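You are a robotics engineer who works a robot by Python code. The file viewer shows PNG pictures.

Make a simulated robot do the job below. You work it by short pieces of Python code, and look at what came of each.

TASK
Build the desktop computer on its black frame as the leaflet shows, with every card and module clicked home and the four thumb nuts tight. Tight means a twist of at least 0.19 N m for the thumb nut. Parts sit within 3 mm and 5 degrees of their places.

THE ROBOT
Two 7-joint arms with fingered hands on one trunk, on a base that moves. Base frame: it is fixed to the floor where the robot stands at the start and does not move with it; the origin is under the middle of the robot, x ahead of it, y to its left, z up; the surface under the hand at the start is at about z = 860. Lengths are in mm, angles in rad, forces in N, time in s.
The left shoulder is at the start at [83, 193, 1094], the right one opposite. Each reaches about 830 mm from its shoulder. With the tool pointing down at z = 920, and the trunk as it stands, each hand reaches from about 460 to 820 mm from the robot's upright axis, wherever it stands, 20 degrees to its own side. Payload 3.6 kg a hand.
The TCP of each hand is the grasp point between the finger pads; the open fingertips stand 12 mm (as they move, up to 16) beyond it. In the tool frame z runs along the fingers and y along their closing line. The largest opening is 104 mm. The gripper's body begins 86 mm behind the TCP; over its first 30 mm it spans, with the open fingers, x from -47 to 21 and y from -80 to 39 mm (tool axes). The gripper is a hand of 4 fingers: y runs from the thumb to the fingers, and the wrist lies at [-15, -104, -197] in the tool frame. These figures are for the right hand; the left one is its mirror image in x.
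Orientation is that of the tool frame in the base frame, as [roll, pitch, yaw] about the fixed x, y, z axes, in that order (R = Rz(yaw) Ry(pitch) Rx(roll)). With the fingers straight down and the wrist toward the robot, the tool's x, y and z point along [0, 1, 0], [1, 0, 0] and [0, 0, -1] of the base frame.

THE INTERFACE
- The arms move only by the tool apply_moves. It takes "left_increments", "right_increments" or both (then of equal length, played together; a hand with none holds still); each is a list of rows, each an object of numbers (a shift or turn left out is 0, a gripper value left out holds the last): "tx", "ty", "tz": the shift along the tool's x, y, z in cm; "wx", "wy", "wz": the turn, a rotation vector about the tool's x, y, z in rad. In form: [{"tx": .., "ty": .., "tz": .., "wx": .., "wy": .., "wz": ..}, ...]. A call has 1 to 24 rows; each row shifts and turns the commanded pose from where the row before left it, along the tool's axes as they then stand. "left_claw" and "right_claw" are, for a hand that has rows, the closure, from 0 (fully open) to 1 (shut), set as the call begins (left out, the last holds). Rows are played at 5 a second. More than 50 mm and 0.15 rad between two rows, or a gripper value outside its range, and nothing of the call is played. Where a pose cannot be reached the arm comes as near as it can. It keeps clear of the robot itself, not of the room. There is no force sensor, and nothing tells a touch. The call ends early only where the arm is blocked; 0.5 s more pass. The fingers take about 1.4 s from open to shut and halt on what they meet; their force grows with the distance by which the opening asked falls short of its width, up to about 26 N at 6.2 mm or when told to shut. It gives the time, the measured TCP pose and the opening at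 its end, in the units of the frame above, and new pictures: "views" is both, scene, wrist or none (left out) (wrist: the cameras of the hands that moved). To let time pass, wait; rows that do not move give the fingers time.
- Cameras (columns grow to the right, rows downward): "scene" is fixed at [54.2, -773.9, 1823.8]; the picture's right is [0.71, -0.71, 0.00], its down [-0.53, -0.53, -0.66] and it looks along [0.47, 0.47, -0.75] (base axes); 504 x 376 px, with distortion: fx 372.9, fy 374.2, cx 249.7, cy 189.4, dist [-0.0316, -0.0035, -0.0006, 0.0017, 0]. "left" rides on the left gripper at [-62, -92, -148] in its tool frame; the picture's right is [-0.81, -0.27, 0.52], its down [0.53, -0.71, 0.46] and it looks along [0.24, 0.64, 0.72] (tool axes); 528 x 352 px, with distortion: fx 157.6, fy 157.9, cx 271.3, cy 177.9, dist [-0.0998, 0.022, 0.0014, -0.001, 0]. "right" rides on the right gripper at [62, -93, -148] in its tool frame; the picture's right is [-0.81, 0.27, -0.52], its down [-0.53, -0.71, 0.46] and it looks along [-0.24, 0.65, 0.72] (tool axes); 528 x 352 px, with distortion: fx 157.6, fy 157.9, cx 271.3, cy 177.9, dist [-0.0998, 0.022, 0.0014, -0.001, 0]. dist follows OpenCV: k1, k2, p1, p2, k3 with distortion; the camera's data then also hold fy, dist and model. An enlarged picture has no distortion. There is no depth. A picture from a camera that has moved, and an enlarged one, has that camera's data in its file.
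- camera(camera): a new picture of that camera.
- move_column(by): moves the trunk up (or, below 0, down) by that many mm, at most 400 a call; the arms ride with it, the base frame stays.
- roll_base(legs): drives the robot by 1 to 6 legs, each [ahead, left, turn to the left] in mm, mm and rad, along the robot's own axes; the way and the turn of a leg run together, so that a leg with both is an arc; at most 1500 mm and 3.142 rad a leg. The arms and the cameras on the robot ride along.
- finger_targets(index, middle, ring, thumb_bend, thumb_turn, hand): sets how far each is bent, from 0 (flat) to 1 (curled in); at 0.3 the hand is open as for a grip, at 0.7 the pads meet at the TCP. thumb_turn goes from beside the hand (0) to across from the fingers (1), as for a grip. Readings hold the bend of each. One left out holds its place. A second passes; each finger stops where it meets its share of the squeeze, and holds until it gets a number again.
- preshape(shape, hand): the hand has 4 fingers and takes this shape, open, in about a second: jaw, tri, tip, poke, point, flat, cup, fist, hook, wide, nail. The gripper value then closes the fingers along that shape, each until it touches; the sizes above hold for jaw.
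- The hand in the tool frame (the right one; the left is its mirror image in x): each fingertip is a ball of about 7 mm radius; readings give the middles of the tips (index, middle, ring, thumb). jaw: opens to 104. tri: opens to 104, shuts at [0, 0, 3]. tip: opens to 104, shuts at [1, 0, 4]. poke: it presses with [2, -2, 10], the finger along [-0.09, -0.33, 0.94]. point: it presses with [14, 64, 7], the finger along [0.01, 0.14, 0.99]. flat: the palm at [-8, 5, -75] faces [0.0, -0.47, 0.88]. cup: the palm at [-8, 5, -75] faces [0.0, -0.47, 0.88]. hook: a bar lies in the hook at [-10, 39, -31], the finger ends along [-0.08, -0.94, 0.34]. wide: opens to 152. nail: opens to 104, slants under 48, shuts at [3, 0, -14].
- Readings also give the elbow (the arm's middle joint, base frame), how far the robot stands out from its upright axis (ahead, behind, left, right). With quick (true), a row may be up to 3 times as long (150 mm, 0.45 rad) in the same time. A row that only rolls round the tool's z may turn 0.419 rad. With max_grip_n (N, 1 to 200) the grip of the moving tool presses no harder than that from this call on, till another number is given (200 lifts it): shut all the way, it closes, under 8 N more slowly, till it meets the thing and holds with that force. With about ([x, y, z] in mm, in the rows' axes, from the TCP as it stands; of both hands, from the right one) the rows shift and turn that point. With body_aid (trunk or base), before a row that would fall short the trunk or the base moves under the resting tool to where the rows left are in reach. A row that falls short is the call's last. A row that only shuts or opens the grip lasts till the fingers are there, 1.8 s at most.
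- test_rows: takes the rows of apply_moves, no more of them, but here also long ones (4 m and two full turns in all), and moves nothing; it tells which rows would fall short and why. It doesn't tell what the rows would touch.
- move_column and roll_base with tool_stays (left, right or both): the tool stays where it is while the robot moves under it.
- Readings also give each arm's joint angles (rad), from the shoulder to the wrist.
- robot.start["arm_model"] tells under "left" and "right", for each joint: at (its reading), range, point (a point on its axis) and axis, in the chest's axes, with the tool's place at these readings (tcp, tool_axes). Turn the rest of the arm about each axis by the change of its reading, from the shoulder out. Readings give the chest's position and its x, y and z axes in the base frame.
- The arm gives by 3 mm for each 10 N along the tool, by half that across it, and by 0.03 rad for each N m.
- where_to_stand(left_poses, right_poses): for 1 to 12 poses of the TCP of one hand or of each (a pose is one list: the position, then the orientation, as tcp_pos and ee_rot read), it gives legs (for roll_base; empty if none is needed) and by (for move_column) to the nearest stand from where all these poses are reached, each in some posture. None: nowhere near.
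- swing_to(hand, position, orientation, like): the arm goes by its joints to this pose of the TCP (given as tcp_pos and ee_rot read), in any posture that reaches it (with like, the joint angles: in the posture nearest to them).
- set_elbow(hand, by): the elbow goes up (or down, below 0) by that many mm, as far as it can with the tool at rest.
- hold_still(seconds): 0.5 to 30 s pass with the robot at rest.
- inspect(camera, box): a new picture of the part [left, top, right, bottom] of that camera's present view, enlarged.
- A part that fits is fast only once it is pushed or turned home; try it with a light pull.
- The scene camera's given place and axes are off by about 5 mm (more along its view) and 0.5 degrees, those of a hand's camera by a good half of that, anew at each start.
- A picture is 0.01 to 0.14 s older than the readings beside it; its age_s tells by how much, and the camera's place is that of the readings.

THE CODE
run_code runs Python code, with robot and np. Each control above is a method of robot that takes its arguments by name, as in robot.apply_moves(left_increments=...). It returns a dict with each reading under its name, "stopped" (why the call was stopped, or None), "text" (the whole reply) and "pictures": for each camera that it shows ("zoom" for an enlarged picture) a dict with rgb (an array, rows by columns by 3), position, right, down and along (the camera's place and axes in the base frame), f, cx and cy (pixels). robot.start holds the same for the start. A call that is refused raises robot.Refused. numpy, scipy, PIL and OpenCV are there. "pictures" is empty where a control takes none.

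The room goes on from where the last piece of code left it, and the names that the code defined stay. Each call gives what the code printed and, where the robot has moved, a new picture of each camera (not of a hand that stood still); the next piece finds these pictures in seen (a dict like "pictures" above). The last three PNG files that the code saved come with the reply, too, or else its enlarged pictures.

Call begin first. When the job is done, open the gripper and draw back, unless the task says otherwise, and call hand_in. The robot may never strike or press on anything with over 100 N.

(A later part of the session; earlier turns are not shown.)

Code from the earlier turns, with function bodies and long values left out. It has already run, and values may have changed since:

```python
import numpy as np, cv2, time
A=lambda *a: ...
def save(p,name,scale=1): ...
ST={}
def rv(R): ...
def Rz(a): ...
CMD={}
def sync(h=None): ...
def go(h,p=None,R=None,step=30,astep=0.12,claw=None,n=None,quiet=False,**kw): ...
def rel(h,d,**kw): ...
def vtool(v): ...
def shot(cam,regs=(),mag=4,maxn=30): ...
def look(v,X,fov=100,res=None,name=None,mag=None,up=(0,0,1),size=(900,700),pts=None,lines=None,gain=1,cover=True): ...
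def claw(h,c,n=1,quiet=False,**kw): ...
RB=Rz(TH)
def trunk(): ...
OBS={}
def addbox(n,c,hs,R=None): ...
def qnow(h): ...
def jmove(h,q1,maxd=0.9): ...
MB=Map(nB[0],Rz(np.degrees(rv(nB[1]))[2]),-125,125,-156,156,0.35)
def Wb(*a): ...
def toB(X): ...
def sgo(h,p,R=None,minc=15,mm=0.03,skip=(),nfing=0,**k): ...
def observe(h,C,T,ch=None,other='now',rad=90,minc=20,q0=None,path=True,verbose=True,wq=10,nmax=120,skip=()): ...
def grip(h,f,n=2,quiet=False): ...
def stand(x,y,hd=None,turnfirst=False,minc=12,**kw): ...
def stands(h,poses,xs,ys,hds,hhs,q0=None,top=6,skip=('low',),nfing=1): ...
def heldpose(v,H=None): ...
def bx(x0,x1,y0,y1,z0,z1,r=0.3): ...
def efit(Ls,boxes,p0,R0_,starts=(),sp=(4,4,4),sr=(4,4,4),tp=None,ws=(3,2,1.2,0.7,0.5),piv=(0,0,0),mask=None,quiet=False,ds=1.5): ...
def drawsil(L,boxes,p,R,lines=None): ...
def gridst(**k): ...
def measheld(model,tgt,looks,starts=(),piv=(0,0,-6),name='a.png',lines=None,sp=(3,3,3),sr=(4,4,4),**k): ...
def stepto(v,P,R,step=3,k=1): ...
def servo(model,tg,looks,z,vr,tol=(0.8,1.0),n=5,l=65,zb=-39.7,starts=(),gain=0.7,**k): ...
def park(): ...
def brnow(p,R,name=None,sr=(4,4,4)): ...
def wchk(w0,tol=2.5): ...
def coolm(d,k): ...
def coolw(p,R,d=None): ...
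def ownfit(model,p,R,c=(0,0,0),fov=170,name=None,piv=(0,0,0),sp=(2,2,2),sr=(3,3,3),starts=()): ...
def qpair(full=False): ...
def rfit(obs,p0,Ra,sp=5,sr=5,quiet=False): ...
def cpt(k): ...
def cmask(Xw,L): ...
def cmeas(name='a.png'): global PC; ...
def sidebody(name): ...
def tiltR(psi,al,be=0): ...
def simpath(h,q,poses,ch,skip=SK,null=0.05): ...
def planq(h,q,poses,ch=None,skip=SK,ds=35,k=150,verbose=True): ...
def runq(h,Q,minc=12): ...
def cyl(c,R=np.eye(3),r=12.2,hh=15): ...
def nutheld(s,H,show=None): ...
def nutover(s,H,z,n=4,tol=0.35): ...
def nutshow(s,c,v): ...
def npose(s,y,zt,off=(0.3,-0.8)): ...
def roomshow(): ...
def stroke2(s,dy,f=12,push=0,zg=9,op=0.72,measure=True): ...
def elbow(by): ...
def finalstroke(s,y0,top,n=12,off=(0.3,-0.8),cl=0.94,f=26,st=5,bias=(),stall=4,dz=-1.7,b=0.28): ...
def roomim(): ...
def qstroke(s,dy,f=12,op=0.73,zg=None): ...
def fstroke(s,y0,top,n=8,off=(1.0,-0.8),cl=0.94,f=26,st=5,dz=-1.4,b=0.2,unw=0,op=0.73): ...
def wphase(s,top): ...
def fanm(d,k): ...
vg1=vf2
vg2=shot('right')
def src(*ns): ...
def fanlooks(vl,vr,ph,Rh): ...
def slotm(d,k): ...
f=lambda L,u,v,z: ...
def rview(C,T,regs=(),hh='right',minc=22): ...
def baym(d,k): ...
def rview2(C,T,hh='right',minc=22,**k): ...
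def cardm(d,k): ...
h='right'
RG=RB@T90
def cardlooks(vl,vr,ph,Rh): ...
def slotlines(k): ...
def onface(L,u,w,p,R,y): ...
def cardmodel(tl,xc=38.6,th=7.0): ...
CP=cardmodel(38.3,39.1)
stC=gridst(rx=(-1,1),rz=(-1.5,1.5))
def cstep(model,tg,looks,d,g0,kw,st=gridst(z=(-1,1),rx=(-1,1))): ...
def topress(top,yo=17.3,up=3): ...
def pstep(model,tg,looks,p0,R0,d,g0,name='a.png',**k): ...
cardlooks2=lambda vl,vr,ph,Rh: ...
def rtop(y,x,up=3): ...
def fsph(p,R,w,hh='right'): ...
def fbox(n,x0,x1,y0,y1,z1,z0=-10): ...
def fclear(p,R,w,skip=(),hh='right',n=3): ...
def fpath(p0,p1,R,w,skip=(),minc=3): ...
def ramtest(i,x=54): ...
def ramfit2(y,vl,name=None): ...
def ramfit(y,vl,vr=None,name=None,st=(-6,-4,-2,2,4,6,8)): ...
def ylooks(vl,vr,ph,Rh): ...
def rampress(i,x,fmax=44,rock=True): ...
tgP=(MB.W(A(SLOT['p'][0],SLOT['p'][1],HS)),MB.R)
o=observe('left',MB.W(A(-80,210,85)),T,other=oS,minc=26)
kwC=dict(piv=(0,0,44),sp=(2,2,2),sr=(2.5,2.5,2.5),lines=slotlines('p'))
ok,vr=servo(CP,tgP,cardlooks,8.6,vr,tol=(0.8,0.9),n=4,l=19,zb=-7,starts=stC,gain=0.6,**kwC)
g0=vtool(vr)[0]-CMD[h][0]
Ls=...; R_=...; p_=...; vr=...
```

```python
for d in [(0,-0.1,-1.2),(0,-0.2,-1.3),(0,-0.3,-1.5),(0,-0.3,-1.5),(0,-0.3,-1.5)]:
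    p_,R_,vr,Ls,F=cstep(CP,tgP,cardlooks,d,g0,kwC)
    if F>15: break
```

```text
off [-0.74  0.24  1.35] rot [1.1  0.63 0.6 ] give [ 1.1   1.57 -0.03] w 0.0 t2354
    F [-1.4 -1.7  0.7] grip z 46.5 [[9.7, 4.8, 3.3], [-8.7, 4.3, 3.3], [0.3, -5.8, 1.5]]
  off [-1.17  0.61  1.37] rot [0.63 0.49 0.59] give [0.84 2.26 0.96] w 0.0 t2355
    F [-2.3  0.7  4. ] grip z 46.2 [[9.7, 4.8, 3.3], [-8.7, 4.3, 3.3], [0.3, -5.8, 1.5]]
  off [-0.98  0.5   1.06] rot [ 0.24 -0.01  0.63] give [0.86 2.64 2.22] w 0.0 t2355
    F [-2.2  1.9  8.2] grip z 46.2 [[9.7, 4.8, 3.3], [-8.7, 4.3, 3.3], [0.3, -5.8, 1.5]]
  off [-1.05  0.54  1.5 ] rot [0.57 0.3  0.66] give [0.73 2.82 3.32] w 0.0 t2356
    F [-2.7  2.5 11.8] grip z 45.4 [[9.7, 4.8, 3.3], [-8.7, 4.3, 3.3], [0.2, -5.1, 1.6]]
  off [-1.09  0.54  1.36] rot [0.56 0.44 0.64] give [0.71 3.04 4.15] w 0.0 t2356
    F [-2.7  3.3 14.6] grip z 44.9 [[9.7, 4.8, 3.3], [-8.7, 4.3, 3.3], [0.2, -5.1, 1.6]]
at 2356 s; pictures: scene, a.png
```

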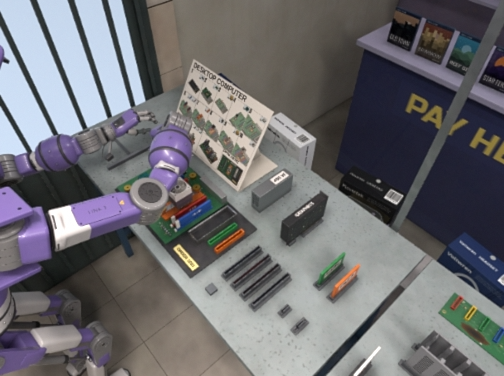

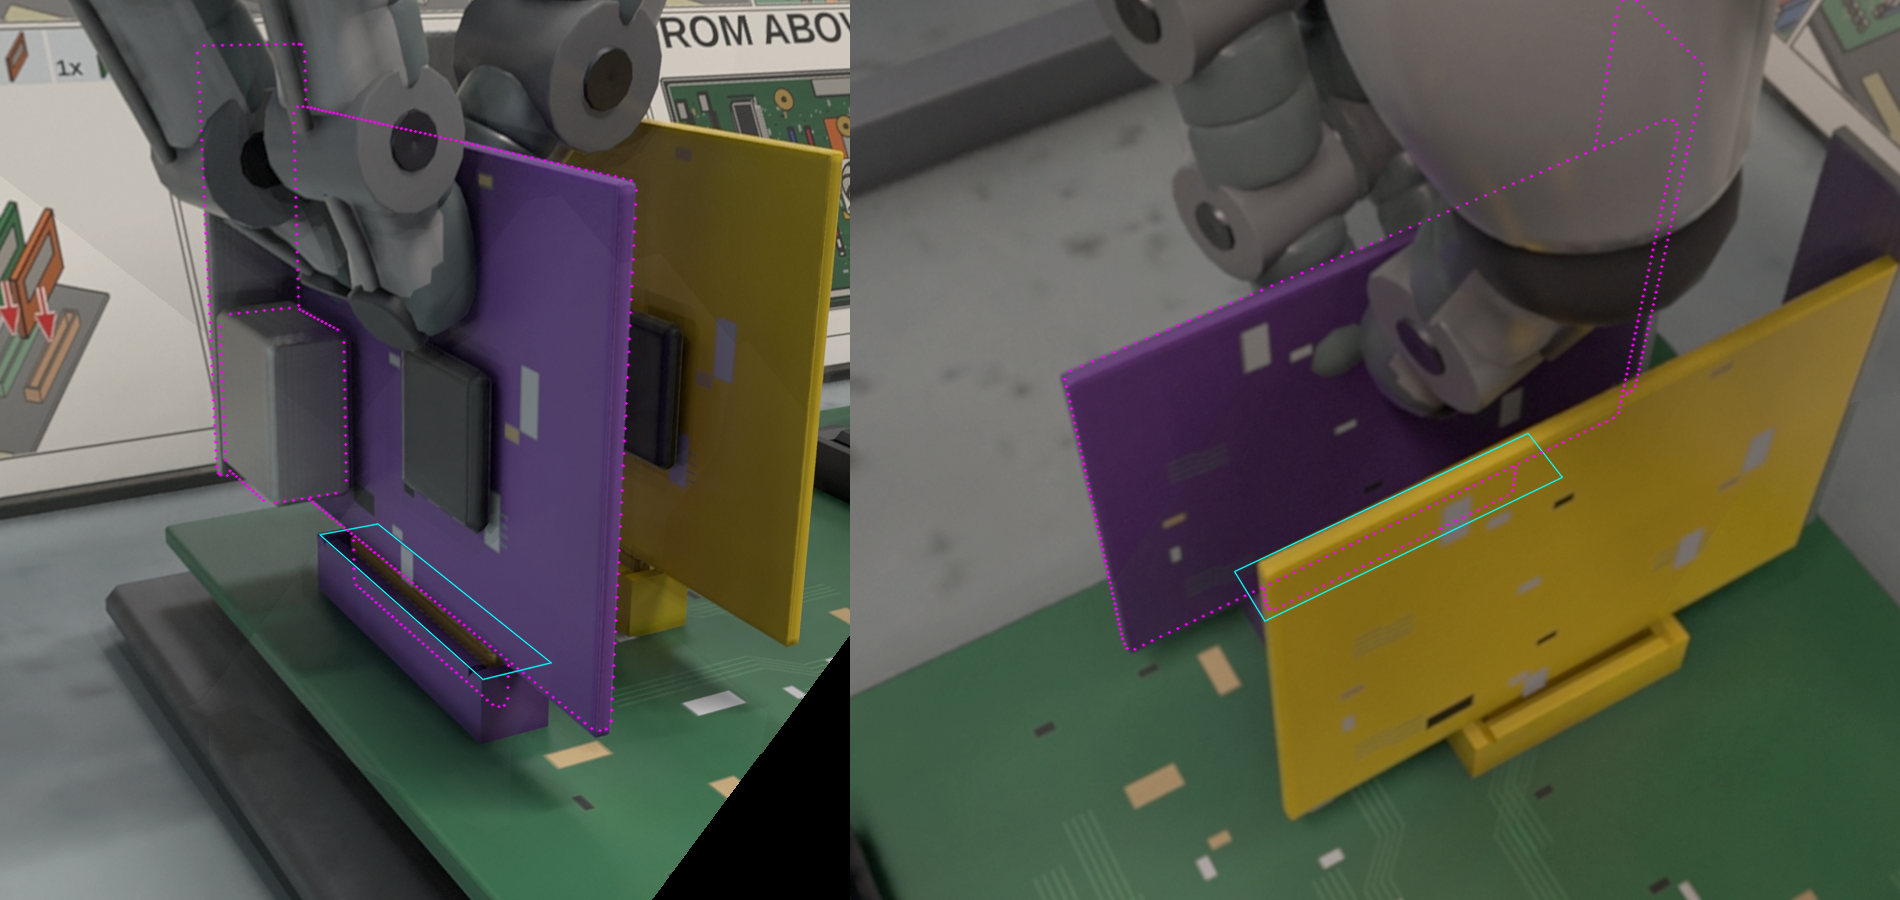

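```python
pPs,RPs=p_,R_
for d in [(0,1.0,4.6),(0,1.8,0),(0,-3.3,0),(0,1.5,0)]:
    p_,R_,F=pstep(CP,tgP,cardlooks,pPs,RPs,d,g0,piv=(0,0,0),name=None)
print('pull')
for i in range(4):
    p_,R_,F=pstep(CP,tgP,cardlooks,pPs,RPs,(0,0.2,1.2),g0,piv=(0,0,0))
    if (tgP[1].T@(p_-tgP[0]))[2]>2.0 or F<-9: break
```

```text
off [-1.15  0.54  1.  ] rot [0.3  0.16 0.65] F [-2.8  0.6  1.1] tcp [ 67.6 137.   54.4] [[9.7, 4.8, 3.3], [-8.7, 4.3, 3.3]]
off [-1.11  0.74  1.6 ] rot [0.7  0.27 0.74] F [-2.8 -4.6  1.3] tcp [ 67.7 137.3  54.4] [[9.7, 4.8, 3.3], [-8.7, 4.3, 3.3]]
off [-0.91  0.46  1.59] rot [0.47 0.16 0.75] F [-3.7  4.3  2.1] tcp [ 67.3 136.6  54.6] [[7.8, 5.6, 4.1], [-8.7, 4.3, 3.3]]
off [-0.93  0.46  1.56] rot [0.44 0.19 0.71] F [-3.9 -0.2  2. ] tcp [ 67.3 136.8  54.6] [[7.8, 5.6, 4.1], [-8.7, 4.3, 3.3]]
pull
off [-0.95  0.49  1.56] rot [0.49 0.23 0.72] F [-4.2 -0.8 -2.1] tcp [ 67.2 136.8  54.6] [[7.8, 5.6, 4.1], [-8.7, 4.3, 3.3]]
off [-1.13  0.52  0.99] rot [0.3  0.16 0.65] F [-4.1 -1.5 -5.9] tcp [ 67.3 136.8  54.6] [[7.8, 5.6, 4.1], [-8.7, 4.3, 3.3]]
off [-1.3   0.79  1.41] rot [0.92 0.56 0.71] F [-4.2 -1.7 -8.6] tcp [ 67.2 136.9  55.1] [[7.8, 5.6, 4.1], [-8.7, 4.3, 3.3]]
off [-0.88  0.62  1.68] rot [0.67 0.13 0.84] F [ -4.1  -2.2 -11.5] tcp [ 67.3 136.9  55.4] [[7.8, 5.6, 4.1], [-8.7, 4.3, 3.3]]
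at 2359 s; pictures: scene, a.png
```

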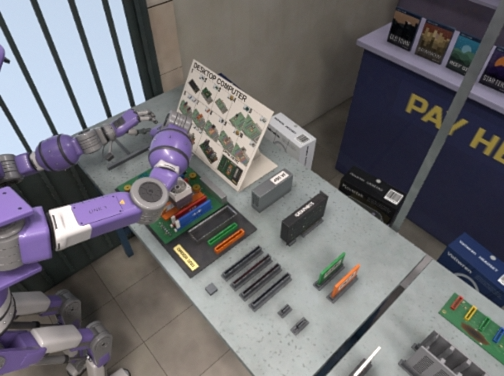

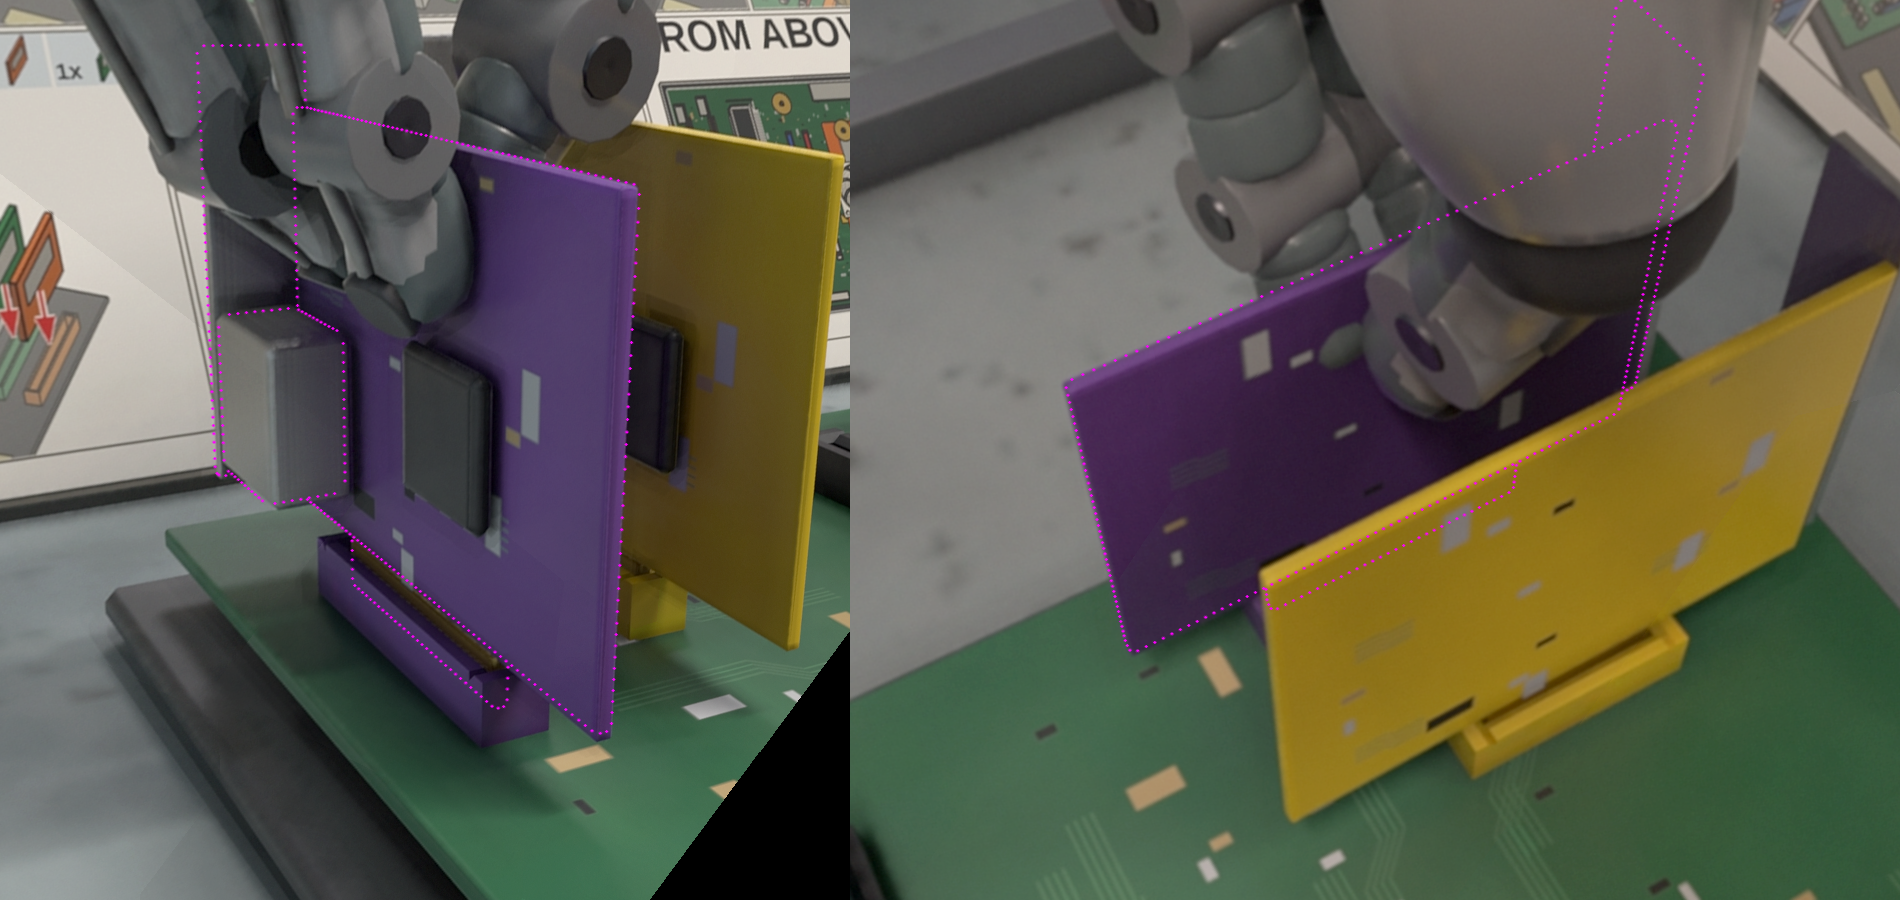

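```python
rel(h,MB.R@A(0.8,0,-3.6),n=2,quiet=True)
claw(h,0.925,n=2,max_grip_n=200,quiet=True); print(ST['right_width'],ST['right_fingertips'])
rel(h,MB.R@A(0,0.5,10),step=3.5,quiet=True); rel(h,(0,0,30),step=8,quiet=True)
vl,vr=qpair(); Ls=cardlooks(vl,vr,pPs,RPs)
pPs,RPs=efit(Ls[:1],CP,tgP[0]+MB.R@A(-1.05,0.2,1),MB.R@Rz(0.65),tp=vtool(vr),piv=(0,0,20),sp=(.3,.5,1),sr=(1.5,.5,.3),ws=(1,0.7,0.5),quiet=True); print(tgP[1].T@(pPs-tgP[0]),np.degrees(rv(tgP[1].T@RPs)))
save(np.hstack([drawsil(L,CP,pPs,RPs) for L in Ls]),'a.png')
addbox('ycard',MB.W(A(71,127,35)),(42,22,35),MB.R)
fbox('pcard',27.6,105,135,137.3,62.5); fbox('pbr',102,105.5,135,149.5,70.3)
OBS.pop('cards',None)
rel(h,(0,0,50),step=15,quiet=True)
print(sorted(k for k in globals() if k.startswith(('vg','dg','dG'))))
```

```text
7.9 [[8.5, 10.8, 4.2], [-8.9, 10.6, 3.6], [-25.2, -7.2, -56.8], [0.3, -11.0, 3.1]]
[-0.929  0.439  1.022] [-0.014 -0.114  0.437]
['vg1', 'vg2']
at 2365 s; pictures: scene, right, a.png
```

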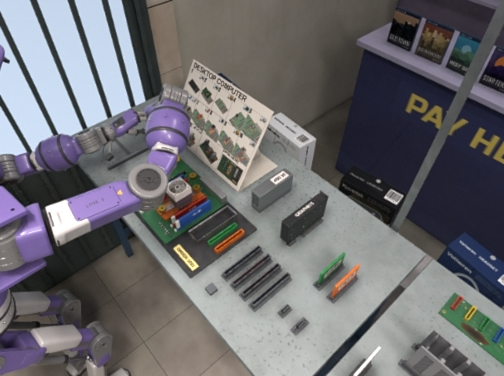

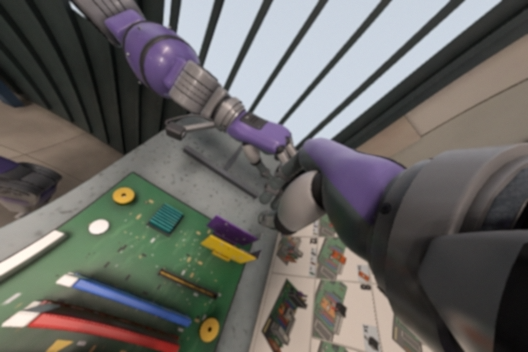

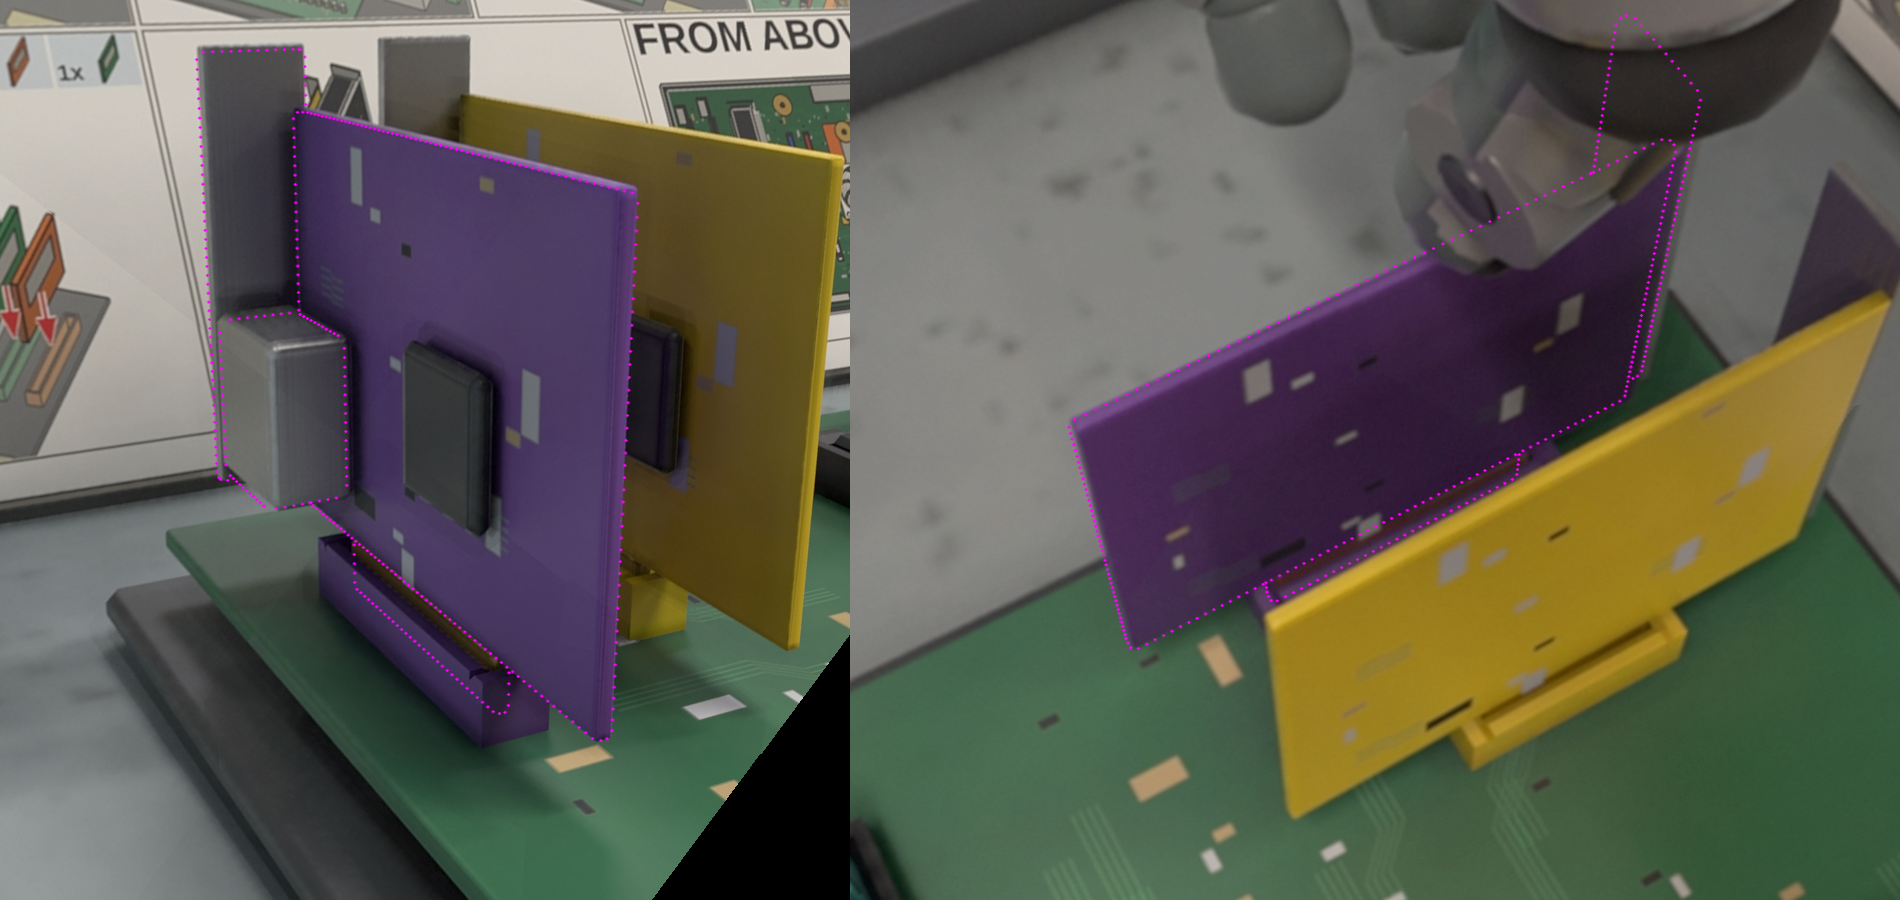

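```python
claw(h,0.72,n=1,quiet=True)
sgo(h,A(470,-150,1070),RG,quiet=True)
sgo('left',CMD['left'][0]+A(-100,0,70),quiet=True)
park(); sync()
pgG=Wb(688,-370,952.5)
_=stands('right',[(pgG,RG),(pgG+A(0,0,140),RG)],(40,80,120,160),(-300,-200,-100),(-10,0,10),(trunk(),),q0=qnow('right'),skip=('low','gpu'),top=10)
```

```text
park (np.float64(43.311065816384655), 'wall')
l t2370 p [ 430.3  277.5 1048. ] err [1.1 0.4 0. ] [ 0.  -0.  -0.5] w 28.3 q [ 0.45  0.78 -0.22  2.18 -0.22 -0.22  0.98] 
l t2372 p [ 366.1  325.6 1081.7] err [ 0.5  0.2 -0.1] [0.1 0.3 0.2] w 28.3 q [ 0.14  0.81  0.17  2.16 -0.11  0.26  1.08] 
92 (160, -300, -10, 107.0) m0.61 clr 97 cage [ 1.7   0.54 -1.27  1.47  1.78 -1.24 -0.86]
88 (120, -300, 0, 107.0) m0.58 clr 106 cage [ 1.68  0.71 -1.22  1.44  1.8  -1.24 -0.9 ]
87 (120, -300, 10, 107.0) m0.58 clr 95 cage [ 1.58  0.99 -1.14  1.6   1.82 -1.2  -0.85]
86 (120, -300, -10, 107.0) m0.57 clr 119 pole [ 1.74  0.42 -1.28  1.23  1.81 -1.28 -0.98]
82 (80, -300, 10, 107.0) m0.55 clr 119 pole [ 1.64  0.88 -1.15  1.39  1.83 -1.25 -0.95]
82 (80, -300, 0, 107.0) m0.54 clr 119 pole [ 1.72  0.59 -1.22  1.19  1.82 -1.29 -1.02]
81 (160, -300, 0, 107.0) m0.61 clr 81 cage [ 1.63  0.81 -1.21  1.65  1.77 -1.2  -0.79]
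79 (160, -300, 10, 107.0) m0.61 clr 79 cage [ 1.54  1.09 -1.13  1.8   1.8  -1.14 -0.76]
76 (40, -300, 10, 107.0) m0.51 clr 119 pole [ 1.69  0.75 -1.16  1.13  1.84 -1.31 -1.07]
76 (160, -200, -10, 107.0) m0.51 clr 119 pole [ 1.69  0.7  -1.23  1.39  1.88 -1.34 -1.09]
at 2372 s; pictures: scene, right, left
```

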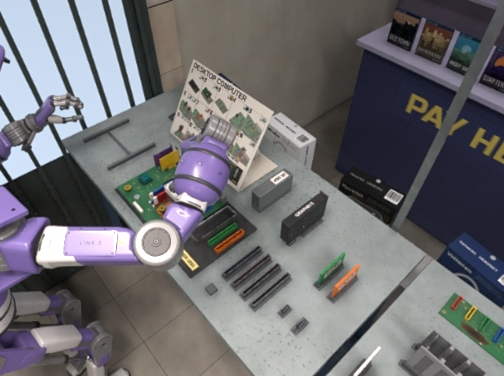

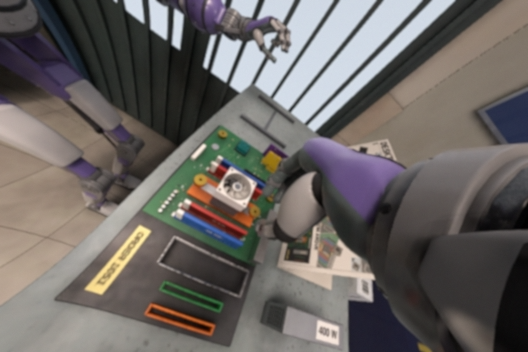

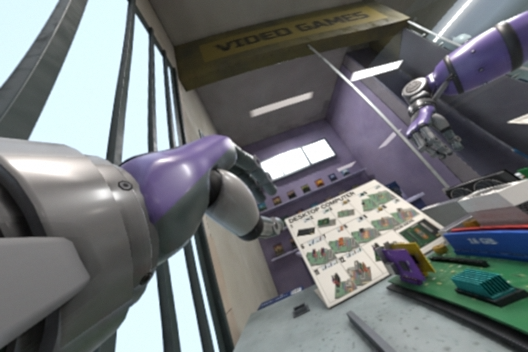

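```python
stand(90,-280,3)
vG1=rview2(Wb(470,-295,965),Wb(650,-310,905),minc=28)
LG1=look(vG1,Wb(640,-368,912),170,size=(950,1000),gain=1.5); LS1=look(vG1,Wb(660,-218,898),150,size=(950,1000),gain=1.3)
save(np.hstack([LS1.im,LG1.im]),'a.png')
vG2=rview2(Wb(470,-455,965),Wb(650,-420,905),minc=28)
LG2=look(vG2,Wb(660,-378,912),170,size=(950,1000),gain=1.5); LD2=look(vG2,Wb(615,-555,900),150,size=(950,1000),gain=1.3)
save(np.hstack([LG2.im,LD2.im]),'b.png')
```

```text
base [  89.4   -284.7      3.209] t 2375.7 out [584.0, 260.0, 498.0, 504.0] 
[ 1.39  0.42 -1.6   2.05 -0.62 -1.54 -0.63] cam [ 470. -295.  965.] clr (np.float64(35.90033689834158), 'low') path (np.float64(-42.92764867944355), 'gpu')
Traceback (most recent call last):
  File "code385", line 2, in <module>
    vG1=rview2(Wb(470,-295,965),Wb(650,-310,905),minc=28)
  File "code336", line 6, in rview2
    assert o[0][6][0]>12
           ^^^^^^^^^^^^^
AssertionError
at 2376 s; pictures: scene, right, left
```

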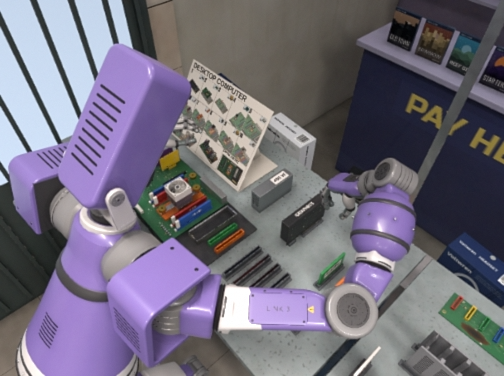

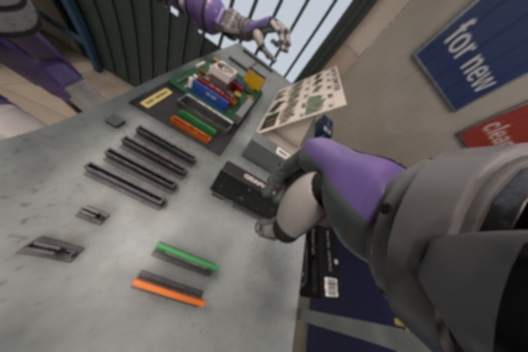

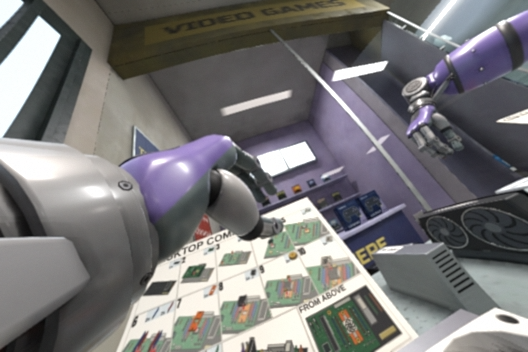

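```python
vG0=shot('right'); vGl=shot('left')
LG0=look(vG0,Wb(680,-378,915),230,size=(1100,800),gain=1.5); LGl=look(vGl,Wb(675,-365,915),200,size=(1000,800),gain=1.5); LSl=look(vGl,Wb(685,-215,898),170,size=(900,800),gain=1.3)
save(np.hstack([LGl.im,LSl.im]),'c.png')
sgo(h,A(545,-480,1060),step=25,quiet=True)
for C in [(470,-295,985),(450,-400,985),(450,-470,985)]:
    print(C); o=observe('right',Wb(*C),Wb(650,C[1]*0.5-180,905),minc=28)
```

```text
(470, -295, 985)
638 cands
sc1007 q [ 1.5   0.51 -1.55  2.16 -0.27 -1.41 -0.29] tcp [ 628. -275. 1009.] z [ 0.94 -0.34 -0.06] cam [ 451. -324.  985.] clr 50 psu path -36 gpu m0.35
sc1010 q [ 1.74  0.54 -1.75  2.15 -0.07 -1.43  0.09] tcp [ 633. -293.  989.] z [ 0.88 -0.4  -0.25] cam [ 451. -324.  985.] clr 37 psu path -31 gpu m0.36
sc1010 q [ 1.55  0.39 -1.68  2.06 -0.43 -1.69 -0.58] tcp [ 627. -289. 1030.] z [ 0.85 -0.43  0.29] cam [ 451. -324.  985.] clr 47 psu path -35 gpu m0.32
(450, -400, 985)
1057 cands
sc1016 q [ 1.3   1.   -1.31  2.39  0.08 -0.66 -0.37] tcp [ 567. -309.  985.] z [ 0.93  0.12 -0.34] cam [ 424. -427.  985.] clr 41 gpu path -32 gpu m0.13
sc1017 q [ 1.2   0.89 -1.2   2.37 -0.31 -1.81  0.07] tcp [ 586. -518.  997.] z [ 0.47 -0.83 -0.29] cam [ 424. -427.  985.] clr 31 gpu path 9 drives m0.15
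sc1022 q [ 1.94  0.87 -2.04  2.39 -0.06 -0.78 -0.15] tcp [ 555. -298.  960.] z [ 0.94  0.13 -0.3 ] cam [ 424. -427.  985.] clr 34 low path -36 gpu m0.13
(450, -470, 985)
2079 cands
sc8 q [ 0.54  1.35 -0.64  2.26  1.76  0.54 -1.23] tcp [ 596. -462. 1031.] z [ 0.9   0.19 -0.38] cam [ 420. -497.  985.] clr 52 gpu path 17 gpu m0.25
sc11 q [ 1.17  1.41 -1.31  2.24  1.57  0.59 -1.05] tcp [ 587. -435. 1037.] z [ 0.89  0.3  -0.35] cam [ 420. -497.  985.] clr 40 gpu path 15 gpu m0.27
sc13 q [ 0.17  0.96 -0.09  2.19  1.99  0.17 -1.33] tcp [ 603. -478. 1003.] z [ 0.83  0.27 -0.49] cam [ 420. -497.  985.] clr 30 low path 13 gpu m0.32
at 2377 s; pictures: scene, right, c.png
```

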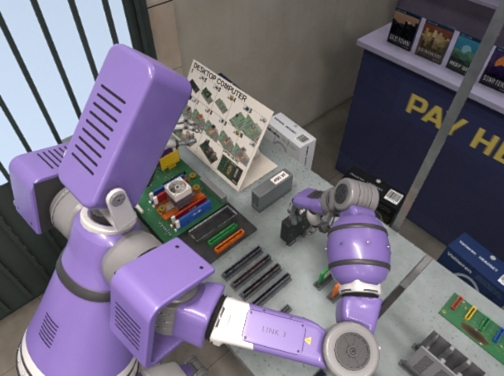

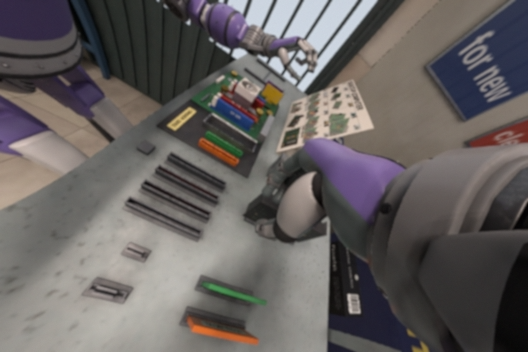

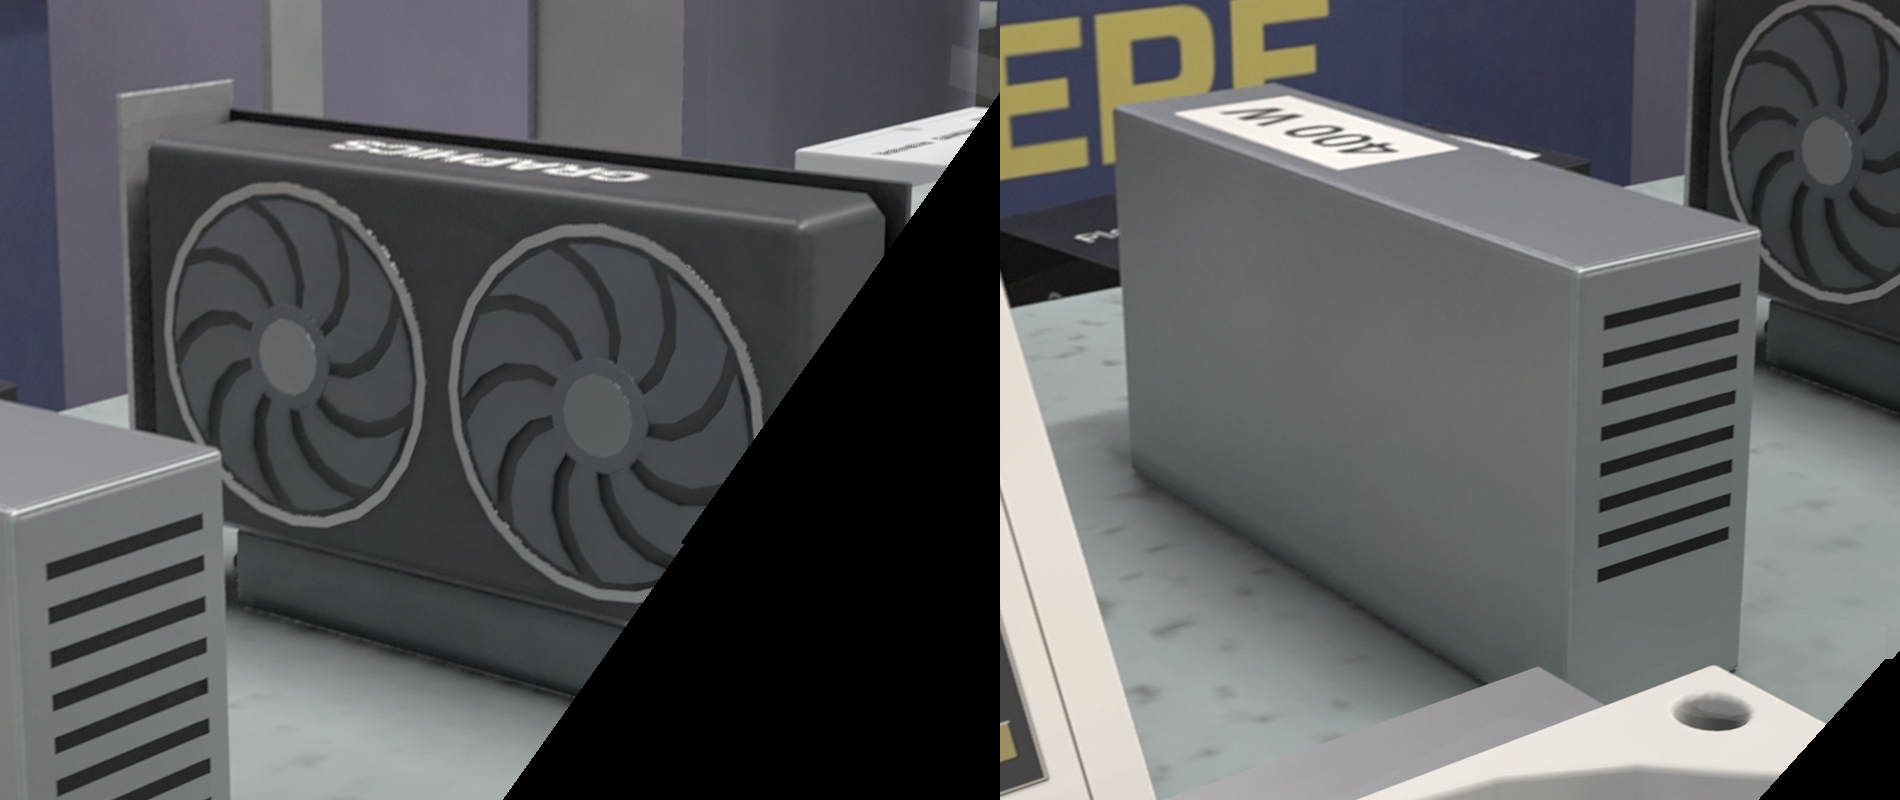

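```python
def gpum(xn=-112.5,xs=-109.5,ys=31.5,zs0=3,zs1=87.9,bz0=4.6):
    return [bx(xn,54.5,-0.95,0.95,0,90.9,0.2),bx(xs,51,-0.5,ys,zs0,zs1,3),bx(54.5,56.5,-1,32.6,bz0,97.7,0.3),bx(-42.15,42.15,-0.8,0.8,-7,0,0.1)]
GPU=gpum(); pG=Wb(709.55,-385.35,873.3); RGp=RB.copy()
Lg=[look(vg1,Wb(680,-378,915),220,size=(950,750),gain=1.6,cover=False),look(vg2,Wb(680,-378,915),220,size=(950,750),gain=1.6,cover=False)]
save(np.hstack([drawsil(L,GPU,pG,RGp) for L in Lg]),'a.png')
save(np.hstack([drawsil(L,GPU,pG,RGp)[:, :950] for L in (LG0,LGl)]),'b.png')
```

```text
at 2377 s; pictures: a.png, b.png
```

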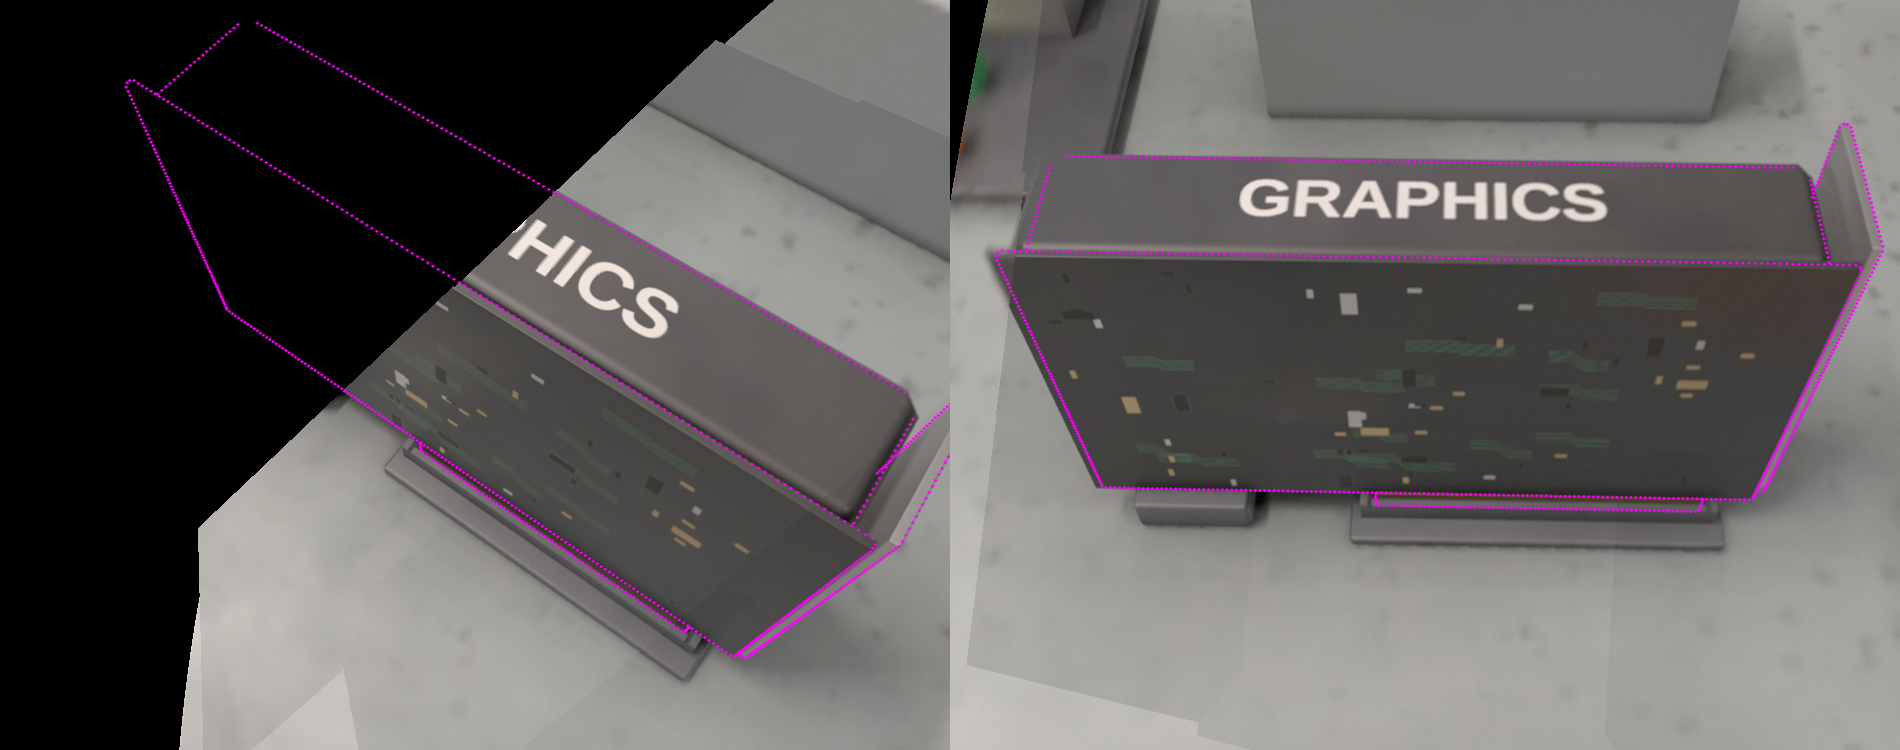

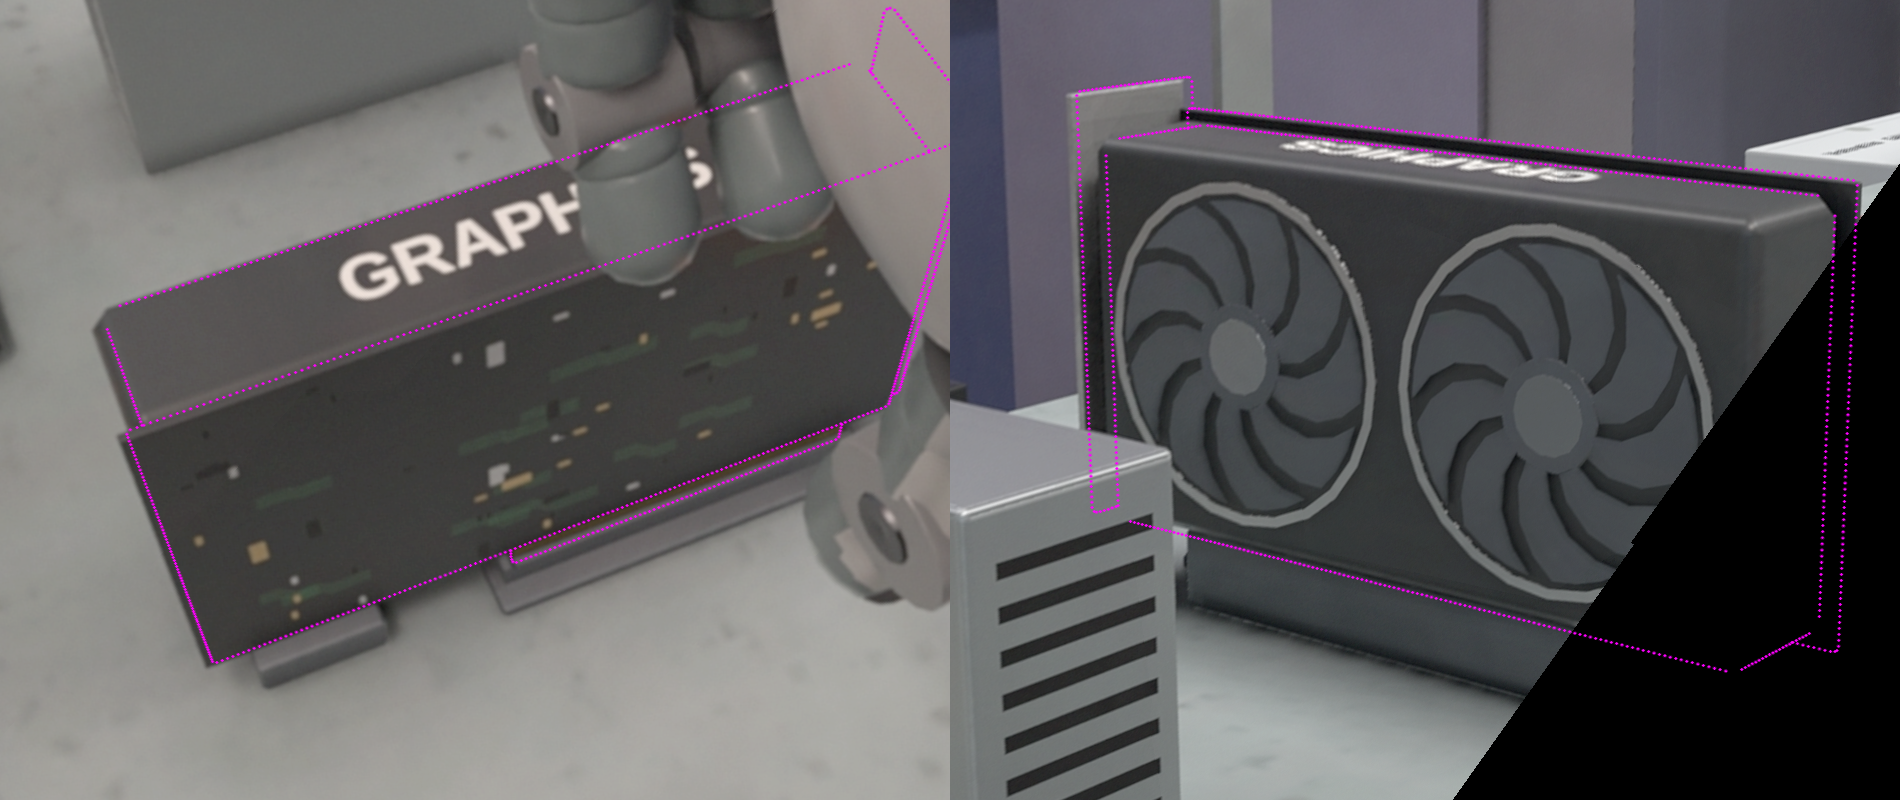

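```python
GPU=gpum(-113.9,-111.7,32,4,87.9)
pgG=Wb(686,-369.6,952.5)
claw(h,0.5,n=2,quiet=True)
sgo(h,pgG+A(0,0,85),RG,step=25,quiet=True,nfing=1); sgo(h,pgG+A(0,0,35),RG,step=15,quiet=True,nfing=1,skip=('low',))
v=shot('right'); L=look(v,pG+RB@A(-40,0,45),220,size=(1300,1000),gain=1.5)
p_,R_=efit([L],GPU,pG,RGp,gridst(x=(-1.5,0,1.5),y=(-1.5,0,1.5)),tp=vtool(v),piv=(-30,0,45),sp=(2,2,1),sr=(0.5,0.5,1)); print(toB(p_),np.degrees(rv(RB.T@R_)))
save(drawsil(L,GPU,p_,R_),'a.png'); print(toB(vtool(v)[0]),ST['right_width'],qnow('right').round(2))
```

```text
efit [np.float64(0.67)] [-0.89  0.61  0.82 -0.04  0.03  0.13] others [np.float64(0.67), np.float64(0.67), np.float64(0.66), np.float64(0.66), np.float64(0.66), np.float64(0.64)]
[ 708.634 -384.707  874.107] [-0.041  0.032  0.133]
[ 684.258 -371.332  987.65 ] 50.8 [ 1.72  0.74 -1.12  1.33  1.81 -1.36 -0.94]
at 2381 s; pictures: scene, right, a.png
```

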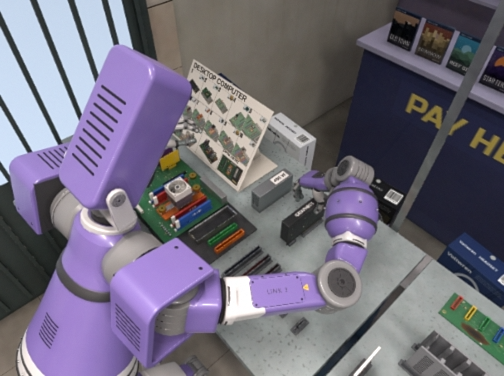

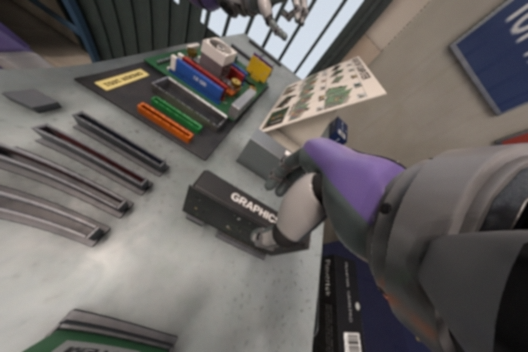

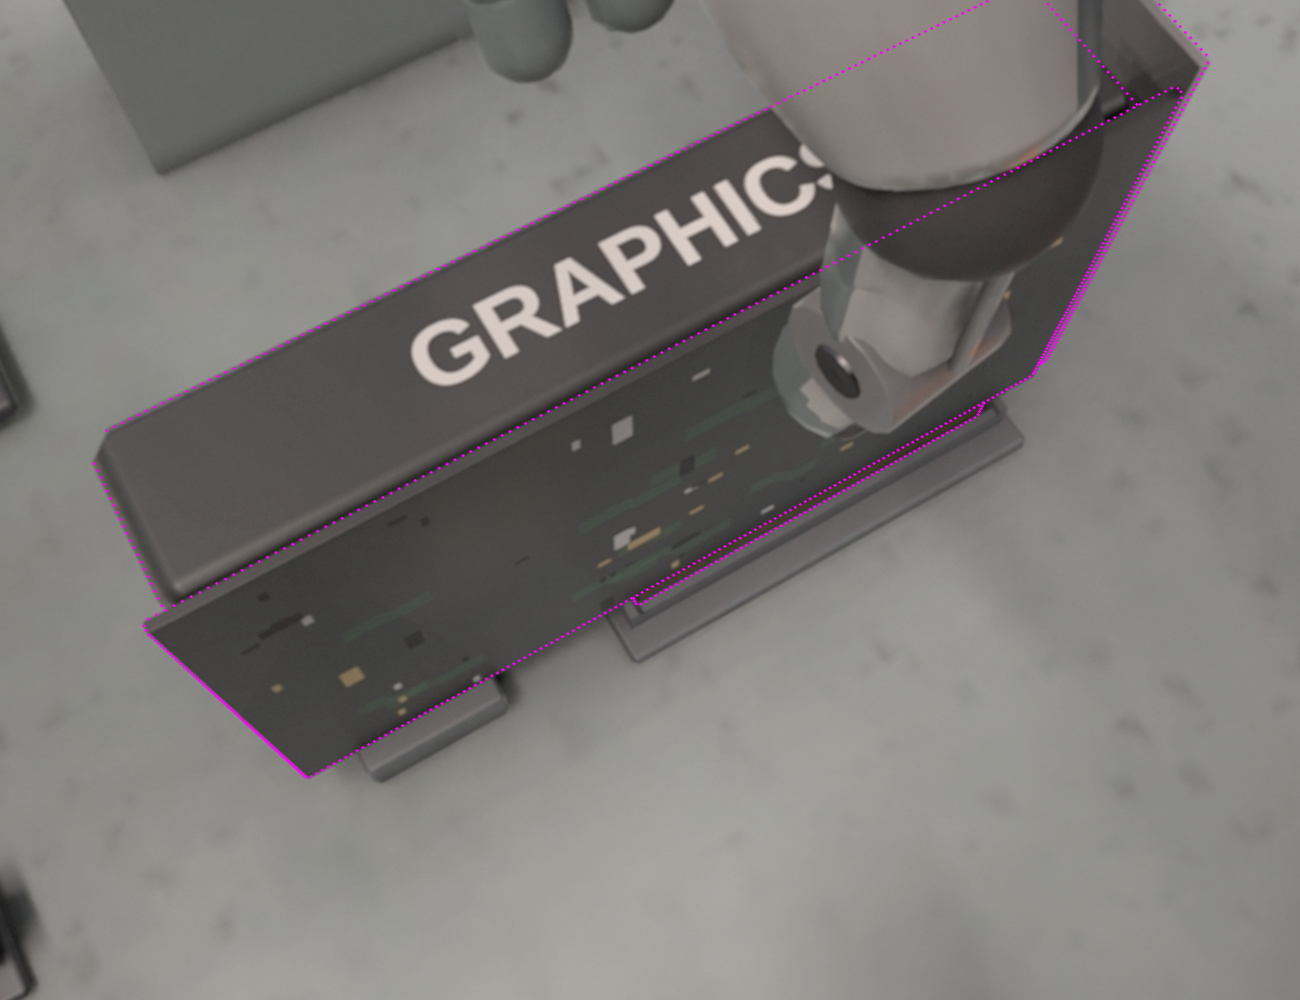

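```python
pG,RGp=p_,R_
pg=pG+RGp@A(-26,15.9,87.9-13+3.5); print(toB(pg))
go(h,CMD[h][0]+pg+A(0,0,10)-vtool(v)[0],step=9,quiet=True); v=shot('right'); go(h,CMD[h][0]+pg-vtool(v)[0],step=5,quiet=True)
v=shot('right'); print(toB(vtool(v)[0]),np.degrees(rv(vtool(v)[1]@RG.T)))
grip(h,22,n=3)
kwG=dict(c=(-35,0,45),fov=220,piv=(-26,15,75),sp=(1,1,1),sr=(2,2,2))
p_,R_,v=ownfit(GPU,pG,RGp,**kwG); z0=vtool(v)[0][2]-CMD[h][0][2]
rel(h,(0,0,5),step=2.5,quiet=True); p_,R_,v=ownfit(GPU,*heldpose(shot('right')),starts=gridst(z=(-2,0),ry=(-1.5,1.5)),name='a.png',**kwG); print('give',vtool(v)[0][2]-CMD[h][0][2]-z0,toB(p_))
```

```text
[ 682.641 -368.812  952.51 ]
[ 681.932 -367.486  951.833] [0.121 0.067 0.085]
right claw 1.0 w 25.7 [[7.8, 19.5, 4.9], [-8.6, 20.2, 3.8], [-26.0, -3.8, -66.0], [-0.5, -22.8, 3.4]] [0.6, 0.6, 1.0, 0.57, 1.0] 
t2386 in tool [-0.96 -3.25  3.92] rot in bench [ 0.59 -0.22  0.13] w 25.7 [[7.8, 19.5, 4.9], [-8.6, 20.2, 3.8], [-0.5, -22.8, 3.4]]
t2386 in tool [-0.94 -3.67  4.13] rot in bench [ 1.1  -0.69  0.1 ] w 25.2 [[8.2, 18.9, 3.8], [-8.6, 20.2, 3.8], [0.3, -23.8, 3.0]]
give -1.2551769430436934 [ 709.195 -385.568  876.911]
at 2386 s; pictures: scene, right, a.png
```

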